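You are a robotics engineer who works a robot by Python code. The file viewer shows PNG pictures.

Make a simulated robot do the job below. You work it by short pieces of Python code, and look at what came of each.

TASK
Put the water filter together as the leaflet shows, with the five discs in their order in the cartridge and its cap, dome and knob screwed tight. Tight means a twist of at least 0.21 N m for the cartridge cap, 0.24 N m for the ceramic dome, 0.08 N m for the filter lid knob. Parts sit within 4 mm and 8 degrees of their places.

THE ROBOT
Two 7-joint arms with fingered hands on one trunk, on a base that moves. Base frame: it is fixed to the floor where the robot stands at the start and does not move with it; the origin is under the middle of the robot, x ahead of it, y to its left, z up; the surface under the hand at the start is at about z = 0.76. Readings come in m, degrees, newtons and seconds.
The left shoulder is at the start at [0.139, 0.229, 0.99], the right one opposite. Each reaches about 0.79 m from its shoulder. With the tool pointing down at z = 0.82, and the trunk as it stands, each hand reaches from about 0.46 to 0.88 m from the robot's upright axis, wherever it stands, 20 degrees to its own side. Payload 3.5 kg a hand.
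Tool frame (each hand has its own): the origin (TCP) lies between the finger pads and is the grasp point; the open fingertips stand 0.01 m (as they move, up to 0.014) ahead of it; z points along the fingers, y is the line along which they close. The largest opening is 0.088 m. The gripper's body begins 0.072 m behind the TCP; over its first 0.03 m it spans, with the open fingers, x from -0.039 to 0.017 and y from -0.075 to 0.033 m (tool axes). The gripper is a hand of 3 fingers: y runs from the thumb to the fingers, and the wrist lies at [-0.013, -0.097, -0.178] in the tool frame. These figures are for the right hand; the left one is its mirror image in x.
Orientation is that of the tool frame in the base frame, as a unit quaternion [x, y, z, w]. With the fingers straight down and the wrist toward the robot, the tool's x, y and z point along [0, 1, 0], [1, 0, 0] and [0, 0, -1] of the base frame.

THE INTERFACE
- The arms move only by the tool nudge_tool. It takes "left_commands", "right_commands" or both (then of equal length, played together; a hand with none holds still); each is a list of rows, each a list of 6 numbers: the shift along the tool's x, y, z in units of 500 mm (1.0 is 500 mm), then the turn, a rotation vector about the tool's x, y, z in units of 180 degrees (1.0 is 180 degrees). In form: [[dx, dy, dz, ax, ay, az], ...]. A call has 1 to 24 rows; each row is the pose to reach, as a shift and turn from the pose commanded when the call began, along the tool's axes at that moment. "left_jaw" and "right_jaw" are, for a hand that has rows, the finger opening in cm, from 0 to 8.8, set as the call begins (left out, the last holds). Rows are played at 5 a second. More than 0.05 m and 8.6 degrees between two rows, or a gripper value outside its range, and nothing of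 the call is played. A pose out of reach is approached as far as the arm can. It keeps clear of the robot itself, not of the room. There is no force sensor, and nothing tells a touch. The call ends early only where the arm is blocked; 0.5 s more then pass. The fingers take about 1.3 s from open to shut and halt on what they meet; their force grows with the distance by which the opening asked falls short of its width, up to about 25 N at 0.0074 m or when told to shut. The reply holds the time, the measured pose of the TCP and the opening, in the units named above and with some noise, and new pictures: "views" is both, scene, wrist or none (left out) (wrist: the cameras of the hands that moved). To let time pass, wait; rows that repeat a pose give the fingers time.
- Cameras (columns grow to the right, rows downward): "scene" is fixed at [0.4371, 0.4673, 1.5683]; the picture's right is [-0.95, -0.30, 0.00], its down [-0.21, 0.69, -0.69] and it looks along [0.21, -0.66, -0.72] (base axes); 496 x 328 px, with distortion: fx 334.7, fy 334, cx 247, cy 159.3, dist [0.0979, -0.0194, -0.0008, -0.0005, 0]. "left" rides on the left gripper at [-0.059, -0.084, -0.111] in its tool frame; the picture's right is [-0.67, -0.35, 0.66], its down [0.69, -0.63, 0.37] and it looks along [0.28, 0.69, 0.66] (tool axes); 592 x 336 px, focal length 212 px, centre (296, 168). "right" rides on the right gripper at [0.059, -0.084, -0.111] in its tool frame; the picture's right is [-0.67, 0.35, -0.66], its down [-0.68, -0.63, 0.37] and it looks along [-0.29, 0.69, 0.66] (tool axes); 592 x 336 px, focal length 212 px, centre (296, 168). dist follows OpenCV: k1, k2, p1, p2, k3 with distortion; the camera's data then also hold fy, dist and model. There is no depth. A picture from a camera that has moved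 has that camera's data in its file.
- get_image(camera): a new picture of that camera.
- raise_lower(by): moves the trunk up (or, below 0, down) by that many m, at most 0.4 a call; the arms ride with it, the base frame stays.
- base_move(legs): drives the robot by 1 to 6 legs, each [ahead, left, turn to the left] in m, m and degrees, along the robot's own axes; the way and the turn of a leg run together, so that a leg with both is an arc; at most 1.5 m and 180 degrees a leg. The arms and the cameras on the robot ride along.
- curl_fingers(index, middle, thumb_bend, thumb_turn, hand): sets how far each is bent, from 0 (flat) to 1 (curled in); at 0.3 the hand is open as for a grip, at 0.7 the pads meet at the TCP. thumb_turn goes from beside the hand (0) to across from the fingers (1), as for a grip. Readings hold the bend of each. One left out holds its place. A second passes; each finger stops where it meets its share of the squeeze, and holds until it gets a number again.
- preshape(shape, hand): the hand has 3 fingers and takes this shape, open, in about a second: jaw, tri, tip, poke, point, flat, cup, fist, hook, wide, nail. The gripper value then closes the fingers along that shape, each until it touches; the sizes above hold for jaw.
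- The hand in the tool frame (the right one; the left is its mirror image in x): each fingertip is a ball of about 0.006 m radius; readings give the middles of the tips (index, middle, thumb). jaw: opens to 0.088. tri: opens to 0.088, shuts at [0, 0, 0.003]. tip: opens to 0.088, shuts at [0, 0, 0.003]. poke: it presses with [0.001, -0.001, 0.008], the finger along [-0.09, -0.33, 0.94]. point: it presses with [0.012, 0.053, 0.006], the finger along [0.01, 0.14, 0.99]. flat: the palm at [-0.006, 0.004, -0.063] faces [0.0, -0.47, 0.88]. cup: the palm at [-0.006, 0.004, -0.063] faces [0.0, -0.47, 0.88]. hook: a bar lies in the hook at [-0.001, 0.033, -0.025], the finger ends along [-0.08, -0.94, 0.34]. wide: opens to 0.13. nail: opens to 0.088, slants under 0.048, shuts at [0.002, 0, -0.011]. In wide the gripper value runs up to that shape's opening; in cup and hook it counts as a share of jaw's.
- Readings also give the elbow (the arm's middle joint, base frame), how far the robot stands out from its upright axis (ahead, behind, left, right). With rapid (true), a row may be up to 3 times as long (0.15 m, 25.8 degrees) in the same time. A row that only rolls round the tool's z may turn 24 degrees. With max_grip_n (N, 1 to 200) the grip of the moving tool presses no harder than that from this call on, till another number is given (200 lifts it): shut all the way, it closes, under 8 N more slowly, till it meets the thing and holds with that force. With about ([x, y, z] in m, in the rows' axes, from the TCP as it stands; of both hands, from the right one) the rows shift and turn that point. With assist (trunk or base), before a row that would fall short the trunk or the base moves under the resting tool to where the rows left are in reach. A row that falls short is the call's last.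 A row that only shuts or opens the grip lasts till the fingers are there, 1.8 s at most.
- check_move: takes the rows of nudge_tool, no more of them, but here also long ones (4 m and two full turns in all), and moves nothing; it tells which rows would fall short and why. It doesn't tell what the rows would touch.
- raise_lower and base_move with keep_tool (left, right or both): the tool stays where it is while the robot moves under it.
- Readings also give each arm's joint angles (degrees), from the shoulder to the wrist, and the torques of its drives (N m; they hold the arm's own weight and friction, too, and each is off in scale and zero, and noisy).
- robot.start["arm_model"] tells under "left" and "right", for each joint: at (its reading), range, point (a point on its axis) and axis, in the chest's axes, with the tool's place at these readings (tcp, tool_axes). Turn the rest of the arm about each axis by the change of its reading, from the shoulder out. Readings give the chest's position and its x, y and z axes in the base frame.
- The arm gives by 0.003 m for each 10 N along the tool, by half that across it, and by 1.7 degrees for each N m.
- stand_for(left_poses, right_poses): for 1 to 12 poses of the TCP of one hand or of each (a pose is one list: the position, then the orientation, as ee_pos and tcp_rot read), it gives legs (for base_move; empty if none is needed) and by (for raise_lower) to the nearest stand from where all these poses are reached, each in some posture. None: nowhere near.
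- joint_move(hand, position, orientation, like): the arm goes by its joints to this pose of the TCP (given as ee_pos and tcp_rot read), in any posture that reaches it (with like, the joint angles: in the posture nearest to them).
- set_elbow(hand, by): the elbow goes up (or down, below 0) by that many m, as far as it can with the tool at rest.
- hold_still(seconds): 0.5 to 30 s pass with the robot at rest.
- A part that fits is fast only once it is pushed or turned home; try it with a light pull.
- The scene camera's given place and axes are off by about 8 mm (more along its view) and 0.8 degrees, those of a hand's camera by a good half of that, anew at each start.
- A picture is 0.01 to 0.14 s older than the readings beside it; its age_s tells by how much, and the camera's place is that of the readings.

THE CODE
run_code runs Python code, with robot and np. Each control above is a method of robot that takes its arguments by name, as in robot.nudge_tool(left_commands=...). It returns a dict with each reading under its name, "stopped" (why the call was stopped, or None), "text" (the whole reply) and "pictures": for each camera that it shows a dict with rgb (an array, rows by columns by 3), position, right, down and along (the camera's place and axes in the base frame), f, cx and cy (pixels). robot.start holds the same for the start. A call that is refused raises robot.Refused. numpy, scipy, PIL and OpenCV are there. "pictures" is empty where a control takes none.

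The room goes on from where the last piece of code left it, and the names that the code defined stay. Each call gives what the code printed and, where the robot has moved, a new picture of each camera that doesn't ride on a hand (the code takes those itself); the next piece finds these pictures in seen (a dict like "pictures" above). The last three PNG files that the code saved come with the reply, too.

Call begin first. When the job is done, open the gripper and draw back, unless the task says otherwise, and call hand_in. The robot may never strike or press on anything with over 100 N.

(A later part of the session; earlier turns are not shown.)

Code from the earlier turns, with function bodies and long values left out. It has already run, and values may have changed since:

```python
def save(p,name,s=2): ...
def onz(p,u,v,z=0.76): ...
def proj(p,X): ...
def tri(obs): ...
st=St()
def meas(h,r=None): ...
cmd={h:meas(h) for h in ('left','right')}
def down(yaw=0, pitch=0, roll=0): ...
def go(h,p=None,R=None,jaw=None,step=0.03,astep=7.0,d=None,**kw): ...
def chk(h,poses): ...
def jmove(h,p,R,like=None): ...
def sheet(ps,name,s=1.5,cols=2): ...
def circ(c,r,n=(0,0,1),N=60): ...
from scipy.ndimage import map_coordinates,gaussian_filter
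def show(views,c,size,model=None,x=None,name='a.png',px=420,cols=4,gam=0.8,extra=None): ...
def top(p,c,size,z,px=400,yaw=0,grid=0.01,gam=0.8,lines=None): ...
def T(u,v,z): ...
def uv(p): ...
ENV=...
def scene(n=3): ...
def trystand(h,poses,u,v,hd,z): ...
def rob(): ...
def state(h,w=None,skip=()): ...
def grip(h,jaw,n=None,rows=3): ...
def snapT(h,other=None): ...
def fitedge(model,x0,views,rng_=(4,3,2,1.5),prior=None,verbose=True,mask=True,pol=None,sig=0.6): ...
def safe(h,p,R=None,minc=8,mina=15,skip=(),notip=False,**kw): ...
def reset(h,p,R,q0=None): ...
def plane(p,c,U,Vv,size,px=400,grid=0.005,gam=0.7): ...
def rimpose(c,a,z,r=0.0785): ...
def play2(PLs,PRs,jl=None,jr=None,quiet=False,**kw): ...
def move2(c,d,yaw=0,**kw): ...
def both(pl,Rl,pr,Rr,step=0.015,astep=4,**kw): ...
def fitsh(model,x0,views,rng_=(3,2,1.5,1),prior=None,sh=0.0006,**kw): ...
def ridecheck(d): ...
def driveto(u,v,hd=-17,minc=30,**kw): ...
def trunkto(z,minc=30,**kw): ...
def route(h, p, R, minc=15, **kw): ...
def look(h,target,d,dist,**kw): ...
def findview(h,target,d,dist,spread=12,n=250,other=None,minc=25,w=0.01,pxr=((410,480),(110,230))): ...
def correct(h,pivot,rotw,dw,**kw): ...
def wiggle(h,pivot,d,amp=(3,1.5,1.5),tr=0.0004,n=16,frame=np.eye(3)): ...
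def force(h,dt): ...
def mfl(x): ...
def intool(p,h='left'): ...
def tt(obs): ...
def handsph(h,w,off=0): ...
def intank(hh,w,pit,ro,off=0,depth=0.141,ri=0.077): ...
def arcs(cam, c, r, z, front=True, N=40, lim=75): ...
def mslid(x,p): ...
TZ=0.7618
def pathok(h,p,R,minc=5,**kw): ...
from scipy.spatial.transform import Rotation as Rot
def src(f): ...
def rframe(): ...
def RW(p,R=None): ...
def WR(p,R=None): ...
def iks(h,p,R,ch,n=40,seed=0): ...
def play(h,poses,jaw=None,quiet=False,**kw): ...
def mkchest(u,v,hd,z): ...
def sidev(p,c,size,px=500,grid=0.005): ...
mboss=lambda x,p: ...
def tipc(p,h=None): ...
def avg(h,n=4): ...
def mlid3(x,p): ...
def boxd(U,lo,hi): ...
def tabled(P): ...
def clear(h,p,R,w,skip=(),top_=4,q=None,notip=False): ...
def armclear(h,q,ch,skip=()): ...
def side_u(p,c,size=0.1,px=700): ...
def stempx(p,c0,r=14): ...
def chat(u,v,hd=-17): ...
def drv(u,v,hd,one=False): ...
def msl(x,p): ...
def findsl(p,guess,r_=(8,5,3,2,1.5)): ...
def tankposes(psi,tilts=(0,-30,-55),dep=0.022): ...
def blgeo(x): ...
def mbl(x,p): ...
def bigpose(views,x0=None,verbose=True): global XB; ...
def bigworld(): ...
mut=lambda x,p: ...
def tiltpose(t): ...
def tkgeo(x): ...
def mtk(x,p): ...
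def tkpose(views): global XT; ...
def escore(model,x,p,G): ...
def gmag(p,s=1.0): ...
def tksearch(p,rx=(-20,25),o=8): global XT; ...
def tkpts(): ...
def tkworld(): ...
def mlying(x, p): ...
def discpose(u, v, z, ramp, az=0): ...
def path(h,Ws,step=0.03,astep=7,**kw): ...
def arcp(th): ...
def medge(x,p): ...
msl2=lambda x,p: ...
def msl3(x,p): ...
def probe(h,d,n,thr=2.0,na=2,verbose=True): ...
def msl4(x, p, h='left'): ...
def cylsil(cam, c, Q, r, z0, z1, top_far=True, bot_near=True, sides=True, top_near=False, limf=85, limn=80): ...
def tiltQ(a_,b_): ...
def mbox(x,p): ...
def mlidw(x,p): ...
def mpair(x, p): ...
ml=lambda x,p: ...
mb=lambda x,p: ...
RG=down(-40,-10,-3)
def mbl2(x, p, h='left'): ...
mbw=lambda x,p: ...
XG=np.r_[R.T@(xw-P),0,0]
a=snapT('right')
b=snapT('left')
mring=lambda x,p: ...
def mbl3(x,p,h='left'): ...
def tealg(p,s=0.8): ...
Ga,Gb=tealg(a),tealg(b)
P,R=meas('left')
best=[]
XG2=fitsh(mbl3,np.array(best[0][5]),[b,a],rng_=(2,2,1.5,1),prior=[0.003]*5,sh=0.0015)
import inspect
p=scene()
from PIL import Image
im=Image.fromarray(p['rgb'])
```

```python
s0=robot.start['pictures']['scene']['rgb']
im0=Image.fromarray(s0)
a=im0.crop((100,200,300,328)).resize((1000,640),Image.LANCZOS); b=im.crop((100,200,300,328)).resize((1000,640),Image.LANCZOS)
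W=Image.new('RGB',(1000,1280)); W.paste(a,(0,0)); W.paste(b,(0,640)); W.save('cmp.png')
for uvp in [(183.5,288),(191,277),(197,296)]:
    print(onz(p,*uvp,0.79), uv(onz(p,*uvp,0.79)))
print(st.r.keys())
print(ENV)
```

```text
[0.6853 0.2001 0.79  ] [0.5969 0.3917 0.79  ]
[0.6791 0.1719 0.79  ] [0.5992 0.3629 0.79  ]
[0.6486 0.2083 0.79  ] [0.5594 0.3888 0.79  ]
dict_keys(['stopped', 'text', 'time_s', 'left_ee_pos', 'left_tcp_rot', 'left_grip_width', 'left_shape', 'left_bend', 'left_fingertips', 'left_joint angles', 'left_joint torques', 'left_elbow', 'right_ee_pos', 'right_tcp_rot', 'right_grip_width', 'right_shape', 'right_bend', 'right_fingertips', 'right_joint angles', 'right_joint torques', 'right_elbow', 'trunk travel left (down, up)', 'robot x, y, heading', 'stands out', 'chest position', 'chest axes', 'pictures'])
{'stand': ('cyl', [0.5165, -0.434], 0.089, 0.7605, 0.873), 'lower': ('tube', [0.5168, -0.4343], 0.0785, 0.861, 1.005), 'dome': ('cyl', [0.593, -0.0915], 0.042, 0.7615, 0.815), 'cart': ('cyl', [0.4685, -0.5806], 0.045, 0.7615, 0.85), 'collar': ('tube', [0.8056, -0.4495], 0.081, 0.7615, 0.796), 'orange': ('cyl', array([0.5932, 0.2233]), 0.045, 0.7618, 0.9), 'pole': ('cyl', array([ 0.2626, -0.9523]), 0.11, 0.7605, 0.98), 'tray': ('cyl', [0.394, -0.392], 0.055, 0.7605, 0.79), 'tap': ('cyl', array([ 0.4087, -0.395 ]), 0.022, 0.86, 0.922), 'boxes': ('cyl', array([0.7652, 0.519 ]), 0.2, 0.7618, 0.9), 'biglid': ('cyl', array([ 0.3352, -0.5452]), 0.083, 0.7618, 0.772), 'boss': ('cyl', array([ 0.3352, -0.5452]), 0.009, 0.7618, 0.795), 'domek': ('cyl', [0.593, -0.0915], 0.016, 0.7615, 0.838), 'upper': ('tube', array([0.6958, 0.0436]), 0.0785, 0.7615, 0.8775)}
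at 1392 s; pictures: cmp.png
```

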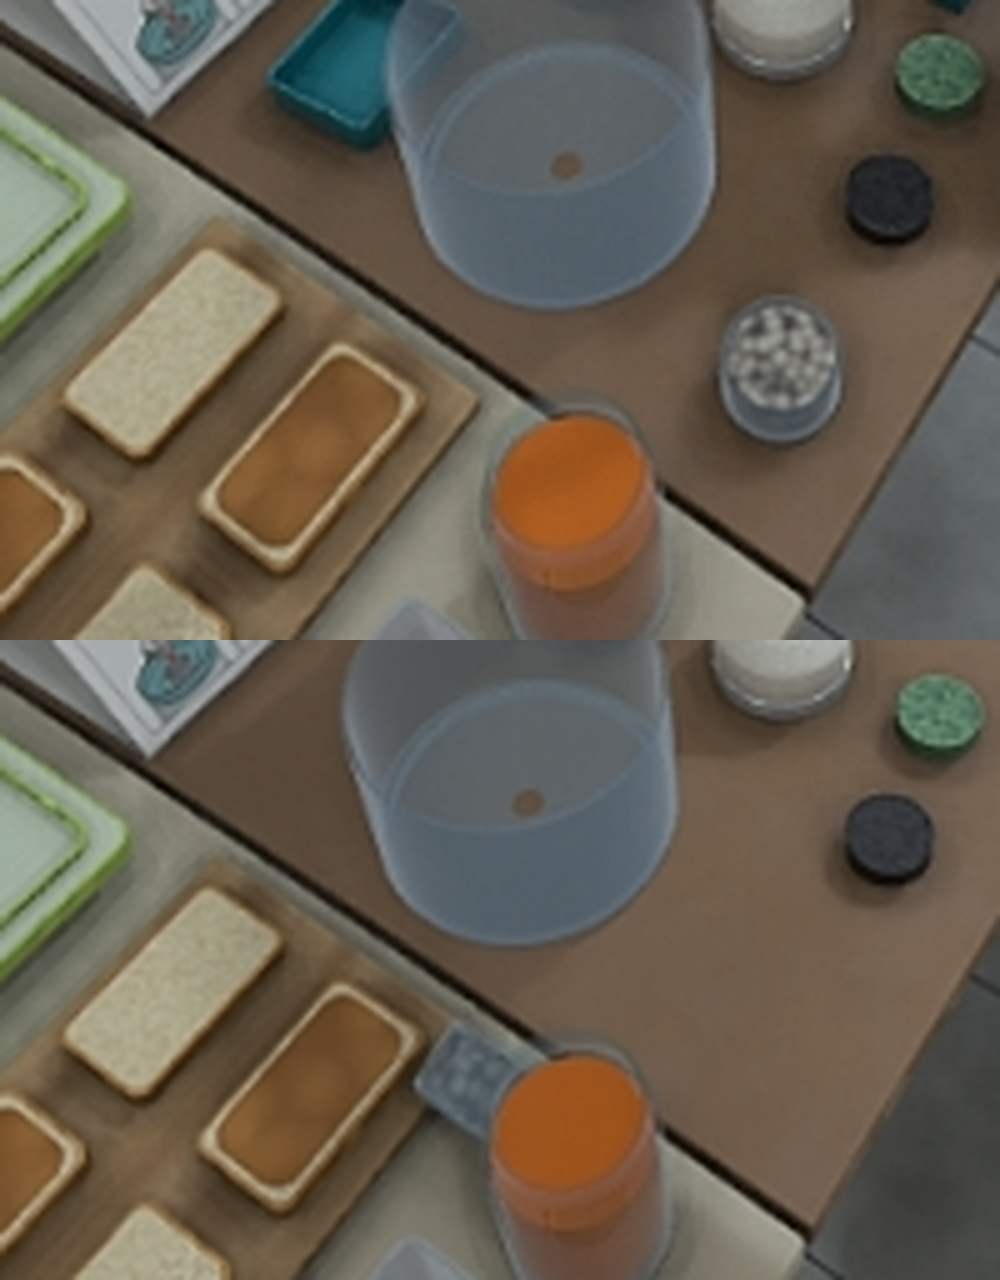

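```python
import types
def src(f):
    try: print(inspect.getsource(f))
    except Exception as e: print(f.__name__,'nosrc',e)
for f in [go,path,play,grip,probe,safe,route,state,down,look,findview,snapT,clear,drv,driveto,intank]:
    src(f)
print(st.r['text'])
```

```text
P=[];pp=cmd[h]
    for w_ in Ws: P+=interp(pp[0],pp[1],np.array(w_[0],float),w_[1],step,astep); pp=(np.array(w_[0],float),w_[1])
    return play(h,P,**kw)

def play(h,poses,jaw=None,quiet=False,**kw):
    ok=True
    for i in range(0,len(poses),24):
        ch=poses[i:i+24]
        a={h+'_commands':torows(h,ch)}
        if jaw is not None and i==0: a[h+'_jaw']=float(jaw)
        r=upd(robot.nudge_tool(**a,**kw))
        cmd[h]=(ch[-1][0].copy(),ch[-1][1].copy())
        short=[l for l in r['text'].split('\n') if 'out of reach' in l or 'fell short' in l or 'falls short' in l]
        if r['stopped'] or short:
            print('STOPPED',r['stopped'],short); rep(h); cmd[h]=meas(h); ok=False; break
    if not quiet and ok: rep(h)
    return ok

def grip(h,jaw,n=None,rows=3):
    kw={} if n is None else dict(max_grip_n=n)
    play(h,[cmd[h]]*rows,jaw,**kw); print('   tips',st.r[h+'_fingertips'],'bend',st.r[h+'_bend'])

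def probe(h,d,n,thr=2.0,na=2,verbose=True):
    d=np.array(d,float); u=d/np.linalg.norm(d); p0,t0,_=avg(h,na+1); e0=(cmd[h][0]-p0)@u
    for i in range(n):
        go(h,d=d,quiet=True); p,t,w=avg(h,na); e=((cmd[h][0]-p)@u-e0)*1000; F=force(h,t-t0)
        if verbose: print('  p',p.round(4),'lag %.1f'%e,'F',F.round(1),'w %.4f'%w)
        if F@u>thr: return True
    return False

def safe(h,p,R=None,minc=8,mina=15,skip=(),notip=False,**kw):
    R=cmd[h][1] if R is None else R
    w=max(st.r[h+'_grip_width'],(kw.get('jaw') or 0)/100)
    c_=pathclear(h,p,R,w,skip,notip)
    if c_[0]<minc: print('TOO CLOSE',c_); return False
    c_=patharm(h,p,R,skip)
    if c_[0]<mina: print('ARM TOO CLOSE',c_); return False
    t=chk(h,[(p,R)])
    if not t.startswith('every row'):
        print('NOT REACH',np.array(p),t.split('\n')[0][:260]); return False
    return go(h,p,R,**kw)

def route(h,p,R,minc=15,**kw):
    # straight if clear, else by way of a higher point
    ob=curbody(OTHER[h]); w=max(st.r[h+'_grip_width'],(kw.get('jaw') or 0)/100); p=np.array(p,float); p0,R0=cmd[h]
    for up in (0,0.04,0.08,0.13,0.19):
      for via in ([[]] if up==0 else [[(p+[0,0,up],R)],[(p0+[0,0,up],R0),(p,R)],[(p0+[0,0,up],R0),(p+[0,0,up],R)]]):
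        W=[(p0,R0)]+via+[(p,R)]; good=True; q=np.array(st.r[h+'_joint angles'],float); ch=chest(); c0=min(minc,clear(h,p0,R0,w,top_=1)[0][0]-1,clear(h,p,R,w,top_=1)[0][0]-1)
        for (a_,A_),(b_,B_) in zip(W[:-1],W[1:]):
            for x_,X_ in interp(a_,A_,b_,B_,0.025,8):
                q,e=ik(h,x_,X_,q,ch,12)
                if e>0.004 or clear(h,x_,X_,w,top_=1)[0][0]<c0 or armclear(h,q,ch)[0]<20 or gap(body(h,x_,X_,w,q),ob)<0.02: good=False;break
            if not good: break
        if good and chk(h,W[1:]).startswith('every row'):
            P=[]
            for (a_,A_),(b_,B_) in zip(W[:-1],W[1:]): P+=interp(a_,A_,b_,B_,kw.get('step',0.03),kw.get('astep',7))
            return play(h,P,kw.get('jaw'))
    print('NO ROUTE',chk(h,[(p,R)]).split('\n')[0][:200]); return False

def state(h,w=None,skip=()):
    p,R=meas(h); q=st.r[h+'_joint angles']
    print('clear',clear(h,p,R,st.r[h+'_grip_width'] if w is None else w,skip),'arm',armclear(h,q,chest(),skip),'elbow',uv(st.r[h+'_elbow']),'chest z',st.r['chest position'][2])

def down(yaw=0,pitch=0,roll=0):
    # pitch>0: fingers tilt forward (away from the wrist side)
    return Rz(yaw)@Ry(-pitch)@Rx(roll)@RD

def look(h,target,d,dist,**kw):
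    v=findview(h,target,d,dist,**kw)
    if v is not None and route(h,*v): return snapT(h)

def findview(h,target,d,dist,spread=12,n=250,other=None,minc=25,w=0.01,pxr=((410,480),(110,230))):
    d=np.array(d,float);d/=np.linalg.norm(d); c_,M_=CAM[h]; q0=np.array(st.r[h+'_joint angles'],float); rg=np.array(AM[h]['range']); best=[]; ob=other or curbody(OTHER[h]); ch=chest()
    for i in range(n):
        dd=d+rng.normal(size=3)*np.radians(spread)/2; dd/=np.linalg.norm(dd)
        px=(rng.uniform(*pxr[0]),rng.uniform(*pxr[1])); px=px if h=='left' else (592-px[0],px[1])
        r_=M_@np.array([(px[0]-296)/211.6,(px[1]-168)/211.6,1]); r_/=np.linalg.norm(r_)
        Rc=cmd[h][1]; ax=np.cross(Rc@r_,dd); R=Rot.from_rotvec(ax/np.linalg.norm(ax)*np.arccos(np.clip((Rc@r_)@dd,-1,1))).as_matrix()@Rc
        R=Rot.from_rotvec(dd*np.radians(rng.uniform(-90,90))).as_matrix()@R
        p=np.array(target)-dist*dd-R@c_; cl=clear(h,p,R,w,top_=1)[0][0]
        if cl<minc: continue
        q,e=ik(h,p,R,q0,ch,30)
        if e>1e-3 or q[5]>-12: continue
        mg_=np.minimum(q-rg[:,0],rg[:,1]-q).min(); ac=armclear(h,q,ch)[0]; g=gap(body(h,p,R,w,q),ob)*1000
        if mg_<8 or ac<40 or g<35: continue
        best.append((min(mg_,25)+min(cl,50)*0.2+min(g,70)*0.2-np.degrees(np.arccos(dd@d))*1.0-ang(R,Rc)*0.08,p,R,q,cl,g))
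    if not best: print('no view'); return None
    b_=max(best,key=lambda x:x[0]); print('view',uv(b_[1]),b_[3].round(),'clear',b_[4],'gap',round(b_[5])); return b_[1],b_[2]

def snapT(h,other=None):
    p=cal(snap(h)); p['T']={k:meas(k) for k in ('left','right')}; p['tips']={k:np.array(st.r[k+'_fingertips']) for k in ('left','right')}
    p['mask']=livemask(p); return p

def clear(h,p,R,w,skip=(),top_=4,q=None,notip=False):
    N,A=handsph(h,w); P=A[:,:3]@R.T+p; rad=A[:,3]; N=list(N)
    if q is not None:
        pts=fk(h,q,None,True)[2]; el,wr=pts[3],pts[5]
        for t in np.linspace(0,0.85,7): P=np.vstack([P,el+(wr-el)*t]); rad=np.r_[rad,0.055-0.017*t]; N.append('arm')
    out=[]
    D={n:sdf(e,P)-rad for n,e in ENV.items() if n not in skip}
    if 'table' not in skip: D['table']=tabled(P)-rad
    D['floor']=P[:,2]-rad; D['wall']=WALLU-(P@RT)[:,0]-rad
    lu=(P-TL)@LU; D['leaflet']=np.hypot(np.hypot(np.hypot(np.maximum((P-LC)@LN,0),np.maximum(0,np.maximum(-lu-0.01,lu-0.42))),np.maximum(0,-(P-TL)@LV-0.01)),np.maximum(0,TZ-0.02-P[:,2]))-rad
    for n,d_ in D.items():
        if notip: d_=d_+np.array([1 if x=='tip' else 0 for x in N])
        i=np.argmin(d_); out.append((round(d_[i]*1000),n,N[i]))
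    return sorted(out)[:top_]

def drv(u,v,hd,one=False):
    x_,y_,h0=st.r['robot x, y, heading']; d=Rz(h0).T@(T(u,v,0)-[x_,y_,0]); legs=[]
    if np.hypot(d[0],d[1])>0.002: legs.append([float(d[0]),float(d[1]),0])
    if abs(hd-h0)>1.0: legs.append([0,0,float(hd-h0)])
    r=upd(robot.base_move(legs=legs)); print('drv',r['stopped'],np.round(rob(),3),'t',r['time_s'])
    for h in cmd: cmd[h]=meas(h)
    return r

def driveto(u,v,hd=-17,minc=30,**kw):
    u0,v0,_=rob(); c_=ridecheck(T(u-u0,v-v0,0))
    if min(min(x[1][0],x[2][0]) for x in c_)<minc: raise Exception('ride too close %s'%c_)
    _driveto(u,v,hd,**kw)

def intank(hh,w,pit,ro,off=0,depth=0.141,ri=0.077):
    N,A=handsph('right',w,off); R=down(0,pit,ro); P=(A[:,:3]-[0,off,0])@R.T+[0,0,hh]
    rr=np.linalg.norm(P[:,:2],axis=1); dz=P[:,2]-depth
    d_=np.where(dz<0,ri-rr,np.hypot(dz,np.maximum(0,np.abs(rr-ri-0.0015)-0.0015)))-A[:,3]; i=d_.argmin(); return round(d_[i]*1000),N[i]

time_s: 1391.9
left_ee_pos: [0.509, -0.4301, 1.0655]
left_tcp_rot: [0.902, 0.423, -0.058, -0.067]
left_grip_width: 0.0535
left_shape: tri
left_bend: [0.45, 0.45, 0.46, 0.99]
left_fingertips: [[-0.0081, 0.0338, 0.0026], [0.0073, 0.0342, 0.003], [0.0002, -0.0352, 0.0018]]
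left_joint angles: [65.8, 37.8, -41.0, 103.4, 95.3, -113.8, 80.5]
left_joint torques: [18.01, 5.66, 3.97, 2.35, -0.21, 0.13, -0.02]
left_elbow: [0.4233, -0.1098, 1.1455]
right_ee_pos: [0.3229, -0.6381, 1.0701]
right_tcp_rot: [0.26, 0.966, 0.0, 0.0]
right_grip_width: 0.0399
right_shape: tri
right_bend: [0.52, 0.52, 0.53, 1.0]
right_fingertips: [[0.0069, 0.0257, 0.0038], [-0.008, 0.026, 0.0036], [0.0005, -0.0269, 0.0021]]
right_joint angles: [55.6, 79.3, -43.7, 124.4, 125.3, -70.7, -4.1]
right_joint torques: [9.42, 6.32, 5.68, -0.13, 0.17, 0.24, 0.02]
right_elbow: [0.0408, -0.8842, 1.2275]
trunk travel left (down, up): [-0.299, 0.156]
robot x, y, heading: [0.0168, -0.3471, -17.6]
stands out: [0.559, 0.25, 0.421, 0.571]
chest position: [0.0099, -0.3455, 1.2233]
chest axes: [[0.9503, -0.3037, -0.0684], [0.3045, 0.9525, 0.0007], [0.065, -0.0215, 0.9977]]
at 1392 s; pictures: none, as the robot has not moved
```

```python
h='left'
XL=T(0.555,-0.055,TZ)
Rq=down(-40,-5,0)
print(safe(h,np.r_[XL[:2],1.0655],RG,step=0.02))
print(safe(h,np.r_[XL[:2],0.85],Rq,step=0.02))
print(safe(h,np.r_[XL[:2],0.79],Rq,step=0.015,minc=5))
b=snapT('left'); save(b,'b.png',2)
state('left')
```

```text
left p [ 0.5169 -0.2129  1.0665] err mm [2.2 2.  1. ] deg 0.4 w 0.0535 q [37.2, 67.7, -15.2, 118.6, 107.7, -105.4, 57.7] t 1394.5
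True
left p [ 0.5154 -0.2142  0.8493] err mm [ 0.7  0.7 -0.7] deg 0.4 w 0.0535 q [12.5, 46.0, -18.1, 109.8, 64.6, -79.3, 31.7] t 1397.7
True
left p [ 0.5134 -0.2145  0.7893] err mm [-1.3  0.4 -0.7] deg 0.6 w 0.0535 q [10.6, 41.4, -21.0, 101.0, 57.5, -69.1, 23.7] t 1398.9
True
clear [(16, 'table', 'tip'), (91, 'dome', 'palm'), (91, 'stand', 'finger'), (106, 'lower', 'knuckle')] arm (167, 'dome') elbow [0.2204 0.0969 0.9961] chest z 1.2232
at 1399 s; pictures: scene, b.png
```

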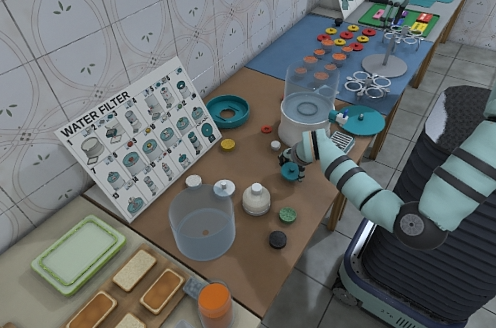

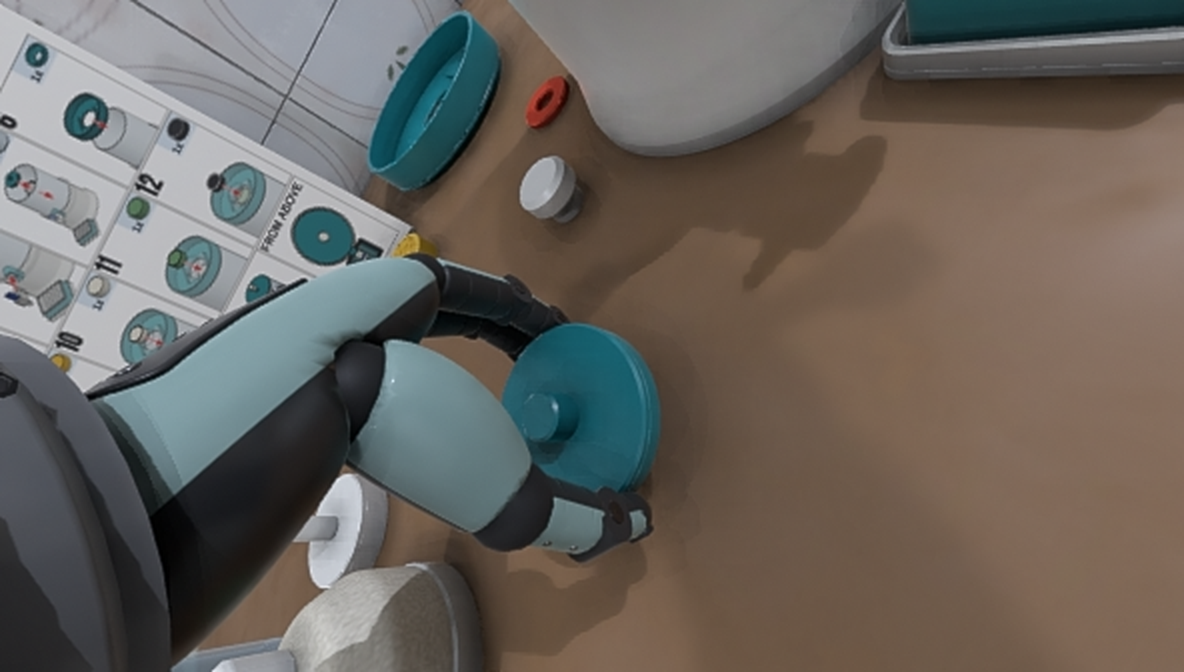

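```python
go(h,np.r_[XL[:2],0.779],Rq,step=0.005)
probe(h,[0,0,-0.0015],4,thr=2.5)
grip(h,5.8); grip(h,6.3); grip(h,6.8); grip(h,7.6)
b=snapT('left'); save(b,'b.png',2)
```

```text
left p [ 0.5152 -0.2133  0.779 ] err mm [0.5 1.6 0. ] deg 0.4 w 0.0535 q [10.3, 40.2, -20.7, 99.3, 56.7, -67.9, 21.9] t 1400.3
  p [ 0.5152 -0.215   0.7782] lag 0.5 F [-0.1  0.   0.1] w 0.0535
  p [ 0.5146 -0.2142  0.7753] lag -0.9 F [ 0.2 -0.2 -0.4] w 0.0535
  p [ 0.5142 -0.2137  0.7755] lag 0.8 F [-0.4  0.3  0.8] w 0.0535
  p [ 0.516  -0.2161  0.7732] lag -0.0 F [ 0.1 -0.1 -0. ] w 0.0535
left p [ 0.516  -0.2161  0.7732] err mm [ 1.3 -1.2  0.2] deg 0.3 w 0.0573 q [10.4, 39.7, -21.0, 98.3, 56.1, -67.0, 21.2] t 1409.3
   tips [[-0.008, 0.0344, 0.0027], [0.0066, 0.0341, 0.0036], [0.0004, -0.0372, 0.0017]] bend [0.43, 0.44, 0.44, 0.99]
left p [ 0.516  -0.2161  0.7733] err mm [ 1.3 -1.2  0.3] deg 0.3 w 0.0605 q [10.4, 39.7, -21.0, 98.3, 56.1, -67.0, 21.2] t 1410.3
   tips [[-0.0078, 0.0378, 0.0028], [0.0071, 0.0376, 0.0038], [0.0002, -0.0386, 0.0023]] bend [0.41, 0.42, 0.43, 0.99]
left p [ 0.516  -0.2161  0.7733] err mm [ 1.3 -1.2  0.3] deg 0.3 w 0.0653 q [10.4, 39.7, -21.0, 98.3, 56.1, -67.0, 21.2] t 1411.3
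   tips [[-0.008, 0.0401, 0.0032], [0.0068, 0.0399, 0.0028], [0.0, -0.0408, 0.0024]] bend [0.39, 0.39, 0.4, 0.99]
left p [ 0.5153 -0.2145  0.7741] err mm [0.6 0.4 1.1] deg 0.2 w 0.0747 q [10.2, 39.7, -20.9, 98.5, 56.0, -66.9, 21.2] t 1412.5
   tips [[-0.0082, 0.0433, 0.0035], [0.0073, 0.0438, 0.0047], [0.0003, -0.0452, 0.0017]] bend [0.36, 0.35, 0.37, 0.98]
at 1413 s; pictures: scene, b.png
```

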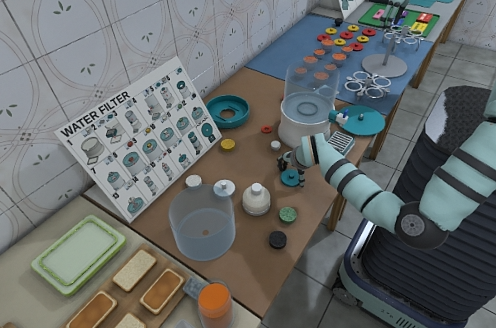

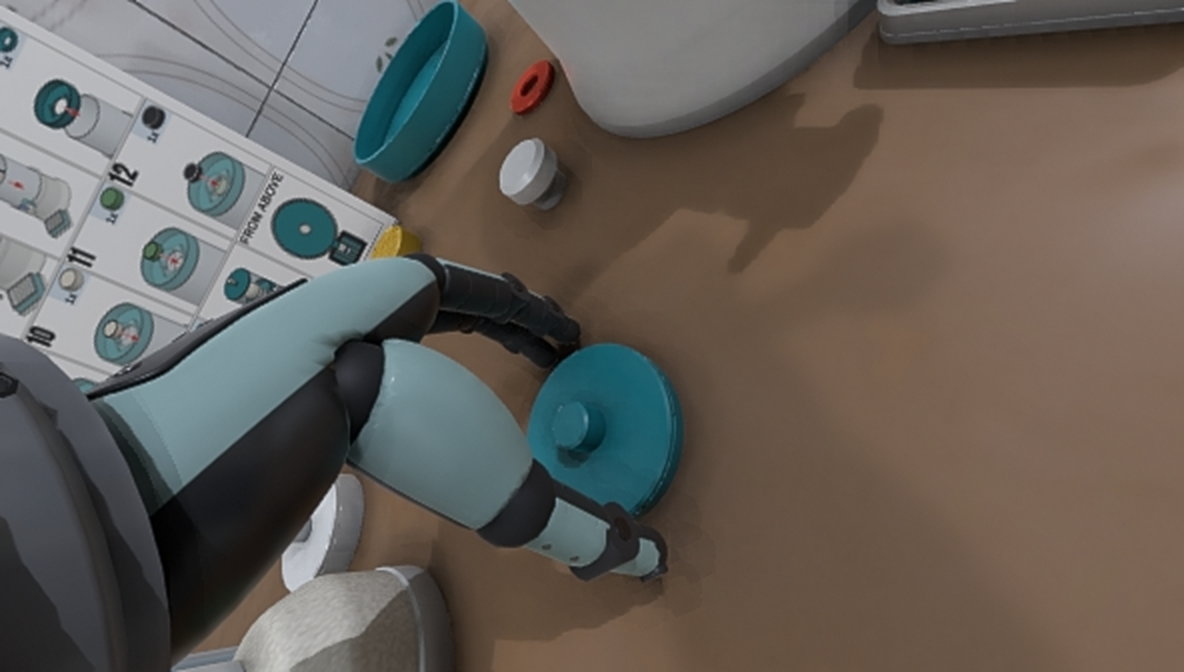

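```python
go(h,d=[0,0,0.03],step=0.01)
safe(h,T(0.53,-0.02,1.02),down(-40,0,0),jaw=4)
ENV['slid']=('cyl',XL[:2].copy(),0.033,TZ,0.782)
print(ridecheck(T(0,0.42,0)))
driveto(0.10,0.09)
print(rob()); state('left'); state('right')
```

```text
left p [ 0.5152 -0.2144  0.8035] err mm [0.5 0.5 0.5] deg 0.3 w 0.0735 q [10.9, 42.1, -19.8, 103.3, 59.0, -72.1, 25.4] t 1414.0
left p [ 0.5005 -0.1736  1.0205] err mm [-0.5  0.5  0.5] deg 0.3 w 0.0382 q [12.1, 67.5, -0.7, 127.1, 91.0, -87.7, 43.2] t 1416.0
[('left', (111, 'orange', 'tip'), (217, 'boxes')), ('right', (63, 'lower', 'tip'), (215, 'pole'))]
None [0.1247, 0.0573, -17.7] [0.466, 0.251, 0.59, 0.572]
robot [  0.102   0.091 -17.7  ]
(np.float64(0.10246114825332597), np.float64(0.09103451597394233), -17.7)
clear [(110, 'orange', 'tip'), (165, 'boxes', 'tip'), (166, 'upper', 'tip'), (248, 'table', 'tip')] arm (225, 'boxes') elbow [0.2047 0.6062 1.1139] chest z 1.2233
clear [(133, 'lower', 'tip'), (180, 'tap', 'tip'), (220, 'stand', 'tip'), (279, 'slid', 'tip')] arm (223, 'lower') elbow [ 0.284  -0.4146  1.2277] chest z 1.2233
at 1420 s; pictures: scene
```

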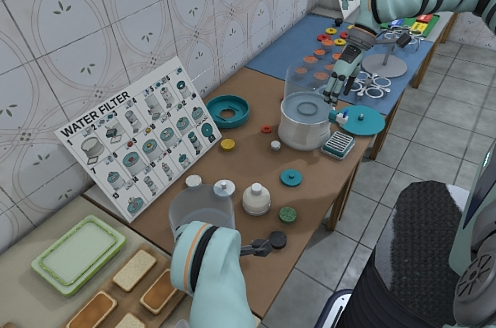

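```python
XB=T(0.585,0.378,0.79)
V=[]
for d_,dist in [(T(0.0,0.0,-1),0.27),(T(0.35,0.55,-0.8),0.26),(T(-0.3,0.3,-0.9),0.26)]:
    v=look('left',XB,d_,dist,minc=40)
    if v is not None: V.append(v)
sheet(V,'a.png',1.6,1)
```

```text
view [0.6673 0.4182 0.9418] [ 43.  49. -26.  82.  79. -92.  30.] clear 99 gap 414
left p [0.7602 0.2065 0.9435] err mm [-0.2  1.7  1.7] deg 0.1 w 0.0383 q [42.1, 49.9, -24.2, 83.9, 79.4, -92.5, 30.7] t 1421.5
view [0.6078 0.3284 0.9468] [  42.   40.  -47.  109.   46. -124.   60.] clear 57 gap 247
left p [0.676  0.1376 0.9472] err mm [-1.2  1.3  0.4] deg 0.3 w 0.0383 q [40.6, 39.1, -45.1, 110.7, 45.5, -124.9, 59.1] t 1424.2
view [0.6813 0.4023 0.9289] [  55.   33.  -30.   64.   64. -119.   53.] clear 83 gap 353
left p [0.7687 0.1884 0.9318] err mm [-0.5  2.9  2.9] deg 0.3 w 0.0383 q [54.5, 33.0, -29.1, 65.8, 65.1, -120.7, 53.5] t 1426.5
at 1427 s; pictures: scene, a.png
```

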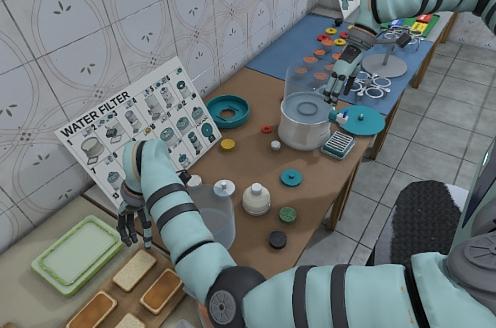

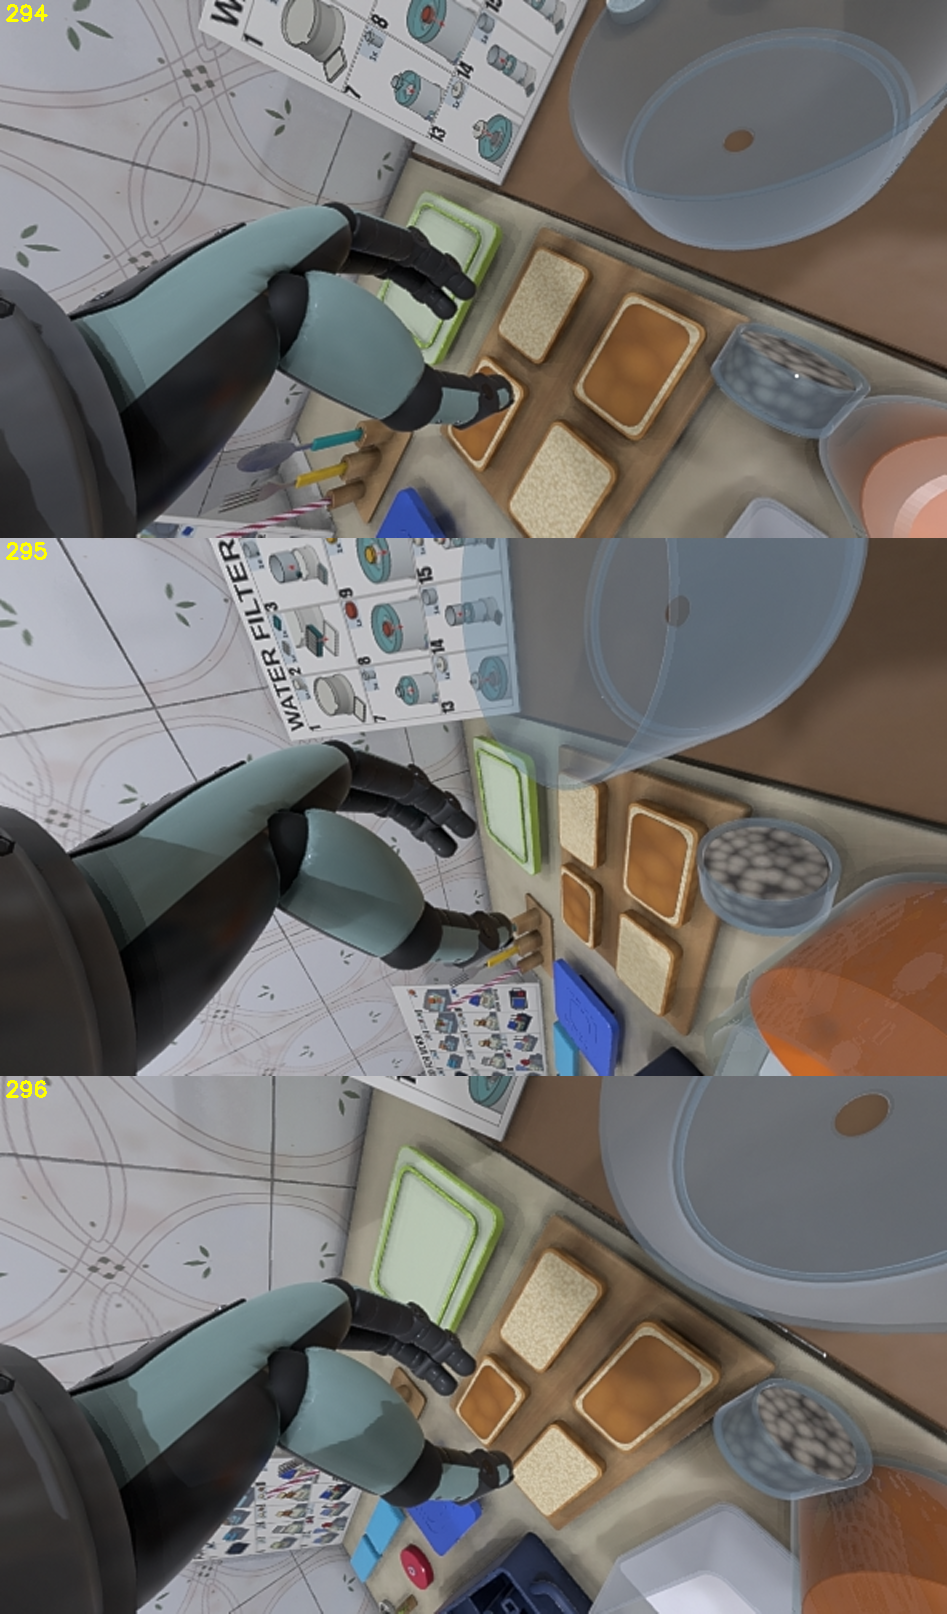

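```python
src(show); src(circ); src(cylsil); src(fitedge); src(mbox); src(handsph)
def mside(x,p=None):
    c=np.array(x[:3]); a=T(np.cos(np.radians(x[3])),np.sin(np.radians(x[3])),0)
    return [circ(c+a*0.0152,0.029,a),circ(c-a*0.0152,0.029,a)]
```

```text
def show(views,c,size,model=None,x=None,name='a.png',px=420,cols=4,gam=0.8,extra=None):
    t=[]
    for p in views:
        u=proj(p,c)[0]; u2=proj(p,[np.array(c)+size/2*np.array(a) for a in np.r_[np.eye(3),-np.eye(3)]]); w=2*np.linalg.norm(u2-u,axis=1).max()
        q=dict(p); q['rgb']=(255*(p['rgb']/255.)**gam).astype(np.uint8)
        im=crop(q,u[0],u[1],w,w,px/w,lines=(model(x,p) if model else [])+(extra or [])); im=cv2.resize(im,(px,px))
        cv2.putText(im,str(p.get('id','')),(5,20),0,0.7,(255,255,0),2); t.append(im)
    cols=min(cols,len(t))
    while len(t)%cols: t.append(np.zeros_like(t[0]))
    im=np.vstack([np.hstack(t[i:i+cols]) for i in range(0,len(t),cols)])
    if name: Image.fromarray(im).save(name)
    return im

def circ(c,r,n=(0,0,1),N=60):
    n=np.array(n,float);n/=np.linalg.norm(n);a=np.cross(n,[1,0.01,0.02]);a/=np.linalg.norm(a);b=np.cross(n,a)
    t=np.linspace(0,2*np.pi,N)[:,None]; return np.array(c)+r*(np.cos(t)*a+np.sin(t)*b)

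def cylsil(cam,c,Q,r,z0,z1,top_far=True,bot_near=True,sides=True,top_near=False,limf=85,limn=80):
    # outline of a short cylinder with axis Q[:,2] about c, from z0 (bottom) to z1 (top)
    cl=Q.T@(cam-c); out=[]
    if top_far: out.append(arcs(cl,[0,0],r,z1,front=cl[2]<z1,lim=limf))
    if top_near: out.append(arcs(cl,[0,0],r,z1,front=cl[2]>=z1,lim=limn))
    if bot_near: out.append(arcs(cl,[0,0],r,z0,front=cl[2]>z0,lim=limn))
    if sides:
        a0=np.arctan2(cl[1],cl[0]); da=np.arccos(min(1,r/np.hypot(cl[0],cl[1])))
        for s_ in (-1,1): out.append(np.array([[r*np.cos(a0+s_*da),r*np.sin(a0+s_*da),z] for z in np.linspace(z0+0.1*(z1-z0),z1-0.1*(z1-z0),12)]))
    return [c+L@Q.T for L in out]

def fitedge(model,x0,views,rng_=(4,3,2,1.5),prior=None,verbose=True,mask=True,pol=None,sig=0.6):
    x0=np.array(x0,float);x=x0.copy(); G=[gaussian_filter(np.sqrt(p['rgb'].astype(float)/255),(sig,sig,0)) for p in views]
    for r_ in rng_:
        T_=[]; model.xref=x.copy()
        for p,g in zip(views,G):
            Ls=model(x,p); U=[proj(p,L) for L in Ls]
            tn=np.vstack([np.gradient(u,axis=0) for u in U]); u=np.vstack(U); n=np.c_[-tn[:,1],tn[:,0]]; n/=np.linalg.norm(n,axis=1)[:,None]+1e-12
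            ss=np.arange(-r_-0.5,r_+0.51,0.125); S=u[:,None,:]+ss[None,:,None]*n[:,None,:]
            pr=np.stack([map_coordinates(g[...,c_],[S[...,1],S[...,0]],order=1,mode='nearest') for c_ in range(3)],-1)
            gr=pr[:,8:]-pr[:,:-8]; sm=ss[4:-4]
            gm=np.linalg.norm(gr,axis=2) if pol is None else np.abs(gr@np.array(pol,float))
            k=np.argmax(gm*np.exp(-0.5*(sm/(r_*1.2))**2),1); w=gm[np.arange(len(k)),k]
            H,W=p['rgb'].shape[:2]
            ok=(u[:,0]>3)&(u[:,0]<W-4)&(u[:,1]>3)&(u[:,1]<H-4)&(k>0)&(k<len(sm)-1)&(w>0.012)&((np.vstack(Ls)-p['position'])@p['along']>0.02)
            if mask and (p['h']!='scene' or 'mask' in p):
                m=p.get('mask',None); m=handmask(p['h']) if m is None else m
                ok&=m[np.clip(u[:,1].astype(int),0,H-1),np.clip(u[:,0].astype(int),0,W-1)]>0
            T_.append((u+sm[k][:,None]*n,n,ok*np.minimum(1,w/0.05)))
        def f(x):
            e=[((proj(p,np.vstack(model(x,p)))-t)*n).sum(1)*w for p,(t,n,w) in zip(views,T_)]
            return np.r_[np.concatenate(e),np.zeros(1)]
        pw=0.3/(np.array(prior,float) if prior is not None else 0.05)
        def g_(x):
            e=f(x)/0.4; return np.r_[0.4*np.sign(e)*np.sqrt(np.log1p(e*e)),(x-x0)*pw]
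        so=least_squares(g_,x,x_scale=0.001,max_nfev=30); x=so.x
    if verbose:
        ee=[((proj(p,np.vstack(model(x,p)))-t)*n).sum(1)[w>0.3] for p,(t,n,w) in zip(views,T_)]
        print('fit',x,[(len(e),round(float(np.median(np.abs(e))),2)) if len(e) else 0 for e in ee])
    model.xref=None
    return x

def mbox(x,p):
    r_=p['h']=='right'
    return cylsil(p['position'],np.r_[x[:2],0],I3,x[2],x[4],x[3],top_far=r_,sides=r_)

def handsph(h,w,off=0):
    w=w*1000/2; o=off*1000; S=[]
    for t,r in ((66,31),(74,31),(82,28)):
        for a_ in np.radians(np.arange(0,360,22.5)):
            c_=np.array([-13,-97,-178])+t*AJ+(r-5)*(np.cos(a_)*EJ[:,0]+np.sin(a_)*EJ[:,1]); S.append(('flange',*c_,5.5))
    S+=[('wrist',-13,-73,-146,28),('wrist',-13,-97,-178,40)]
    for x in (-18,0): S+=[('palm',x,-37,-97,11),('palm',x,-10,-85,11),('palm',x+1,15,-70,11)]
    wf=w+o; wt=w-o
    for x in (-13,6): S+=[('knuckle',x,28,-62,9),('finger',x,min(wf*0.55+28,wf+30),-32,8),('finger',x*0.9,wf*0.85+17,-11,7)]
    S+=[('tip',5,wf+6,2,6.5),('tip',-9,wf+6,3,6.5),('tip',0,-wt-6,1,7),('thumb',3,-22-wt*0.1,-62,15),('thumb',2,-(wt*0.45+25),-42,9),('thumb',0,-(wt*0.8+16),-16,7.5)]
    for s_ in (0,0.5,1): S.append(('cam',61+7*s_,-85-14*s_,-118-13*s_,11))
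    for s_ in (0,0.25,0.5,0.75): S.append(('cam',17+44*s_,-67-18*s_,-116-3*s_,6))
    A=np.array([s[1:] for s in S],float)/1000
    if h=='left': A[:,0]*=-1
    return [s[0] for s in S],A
at 1427 s; pictures: none, as the robot has not moved
```

```python
x0=np.r_[T(0.578,0.378,0.791),-90]
show(V,x0[:3],0.10,mside,x0,name='a.png',px=500,cols=3)
t=[top(V[0],T(0.56,0.39,0.79),0.24,0.79,px=700,yaw=-17),top(V[2],T(0.56,0.39,0.79),0.24,0.79,px=700,yaw=-17)]
Image.fromarray(np.hstack(t)).save('b.png')
```

```text
at 1427 s; pictures: a.png, b.png
```

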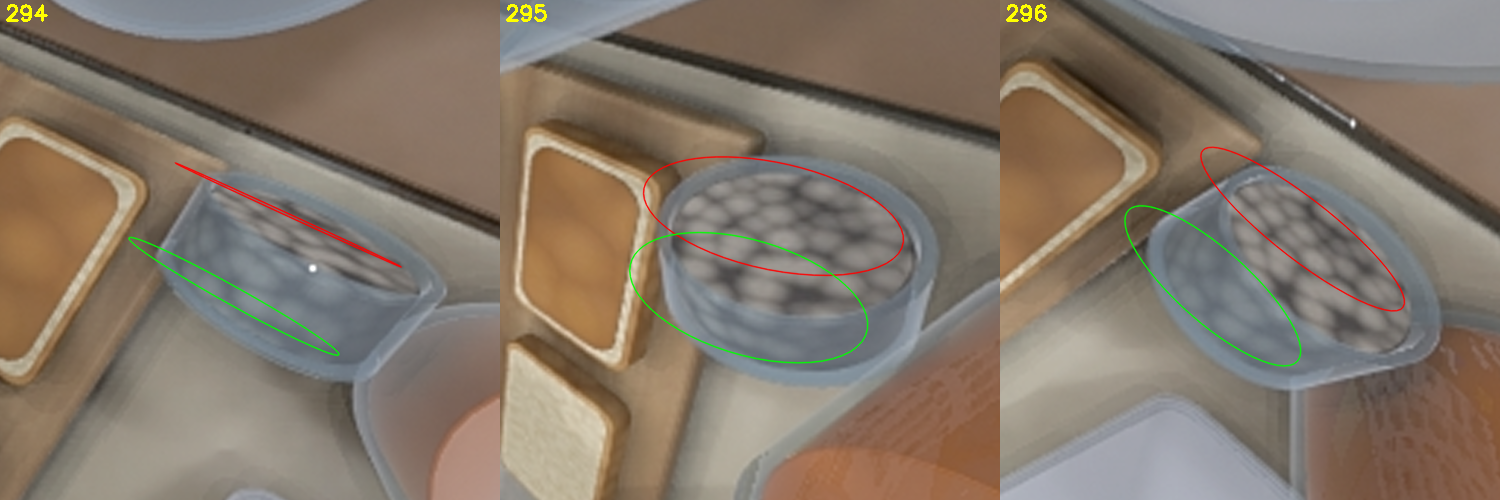

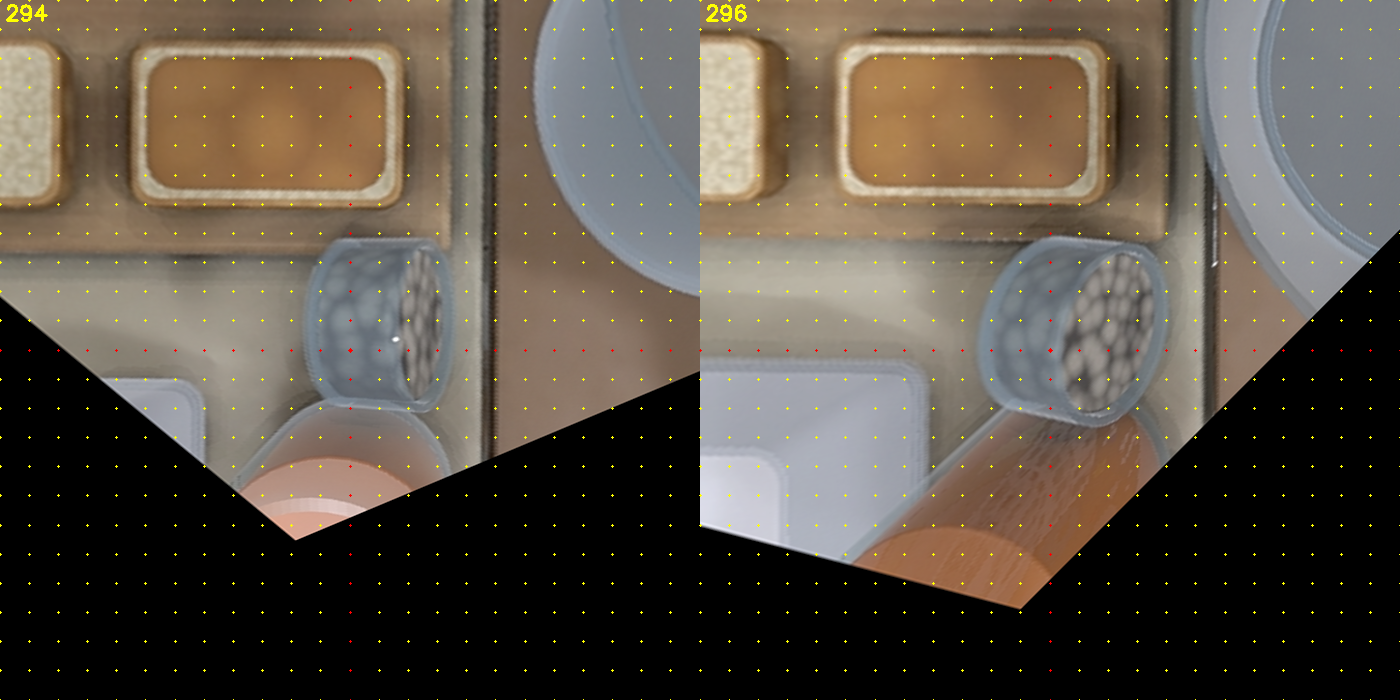

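```python
def baxis(x): 
    az,el=x[3]*1000,x[4]*1000
    return T(np.cos(np.radians(az))*np.cos(np.radians(el)),np.sin(np.radians(az))*np.cos(np.radians(el)),np.sin(np.radians(el)))
def mside(x,p=None):
    c=np.array(x[:3]); a=baxis(x)
    e1=np.cross(a,[0,0,1.]); e1/=np.linalg.norm(e1); Q=np.c_[e1,np.cross(a,e1),a]
    return cylsil(p['position'],c,Q,0.029,-0.0152,0.0152)
x0=np.r_[T(0.568,0.379,0.794),-0.092,0.020]
xb=fitedge(mside,x0,V,rng_=(5,4,3,2,1.5),prior=[0.02]*5)
print(uv(xb[:3]),xb[3:]*1000)
show(V,xb[:3],0.10,mside,xb,name='a.png',px=500,cols=3)
```

```text
fit [ 0.6547  0.1949  0.7923 -0.0911  0.0204] [(104, 0.36), (102, 0.37), (104, 0.26)]
[0.5691 0.3779 0.7923] [-91.1141  20.4346]
at 1427 s; pictures: a.png
```

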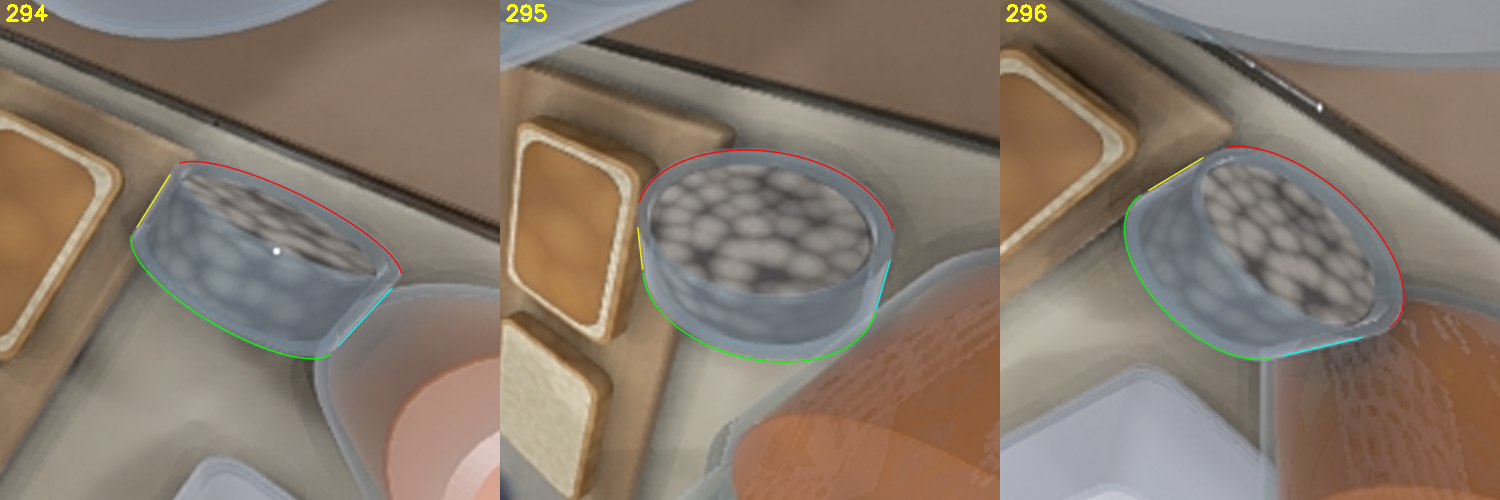

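```python
V2=[]
for d_,dist in [(T(0.1,0.45,-1),0.42),(T(0.55,0.3,-0.8),0.42)]:
    v=look('left',T(0.53,0.47,0.82),d_,dist,minc=50)
    if v is not None: V2.append(v)
sheet(V2,'a.png',2,1)
```

```text
view [0.5589 0.3775 1.1206] [  48.   55.  -12.  120.  116. -142.   32.] clear 207 gap 373
left p [0.6438 0.2002 1.1207] err mm [-1.1  2.6  0.1] deg 0.3 w 0.0383 q [48.1, 58.3, -13.7, 120.8, 115.2, -137.1, 30.3] t 1429.2
view [0.5072 0.3495 1.0968] [  52.   61.  -28.  133.  118. -142.   38.] clear 181 gap 330
left p [0.5875 0.1867 1.0961] err mm [ 0.3  0.8 -0.7] deg 0.3 w 0.0383 q [52.3, 62.3, -27.4, 134.1, 118.8, -141.0, 38.3] t 1430.8
at 1431 s; pictures: scene, a.png
```

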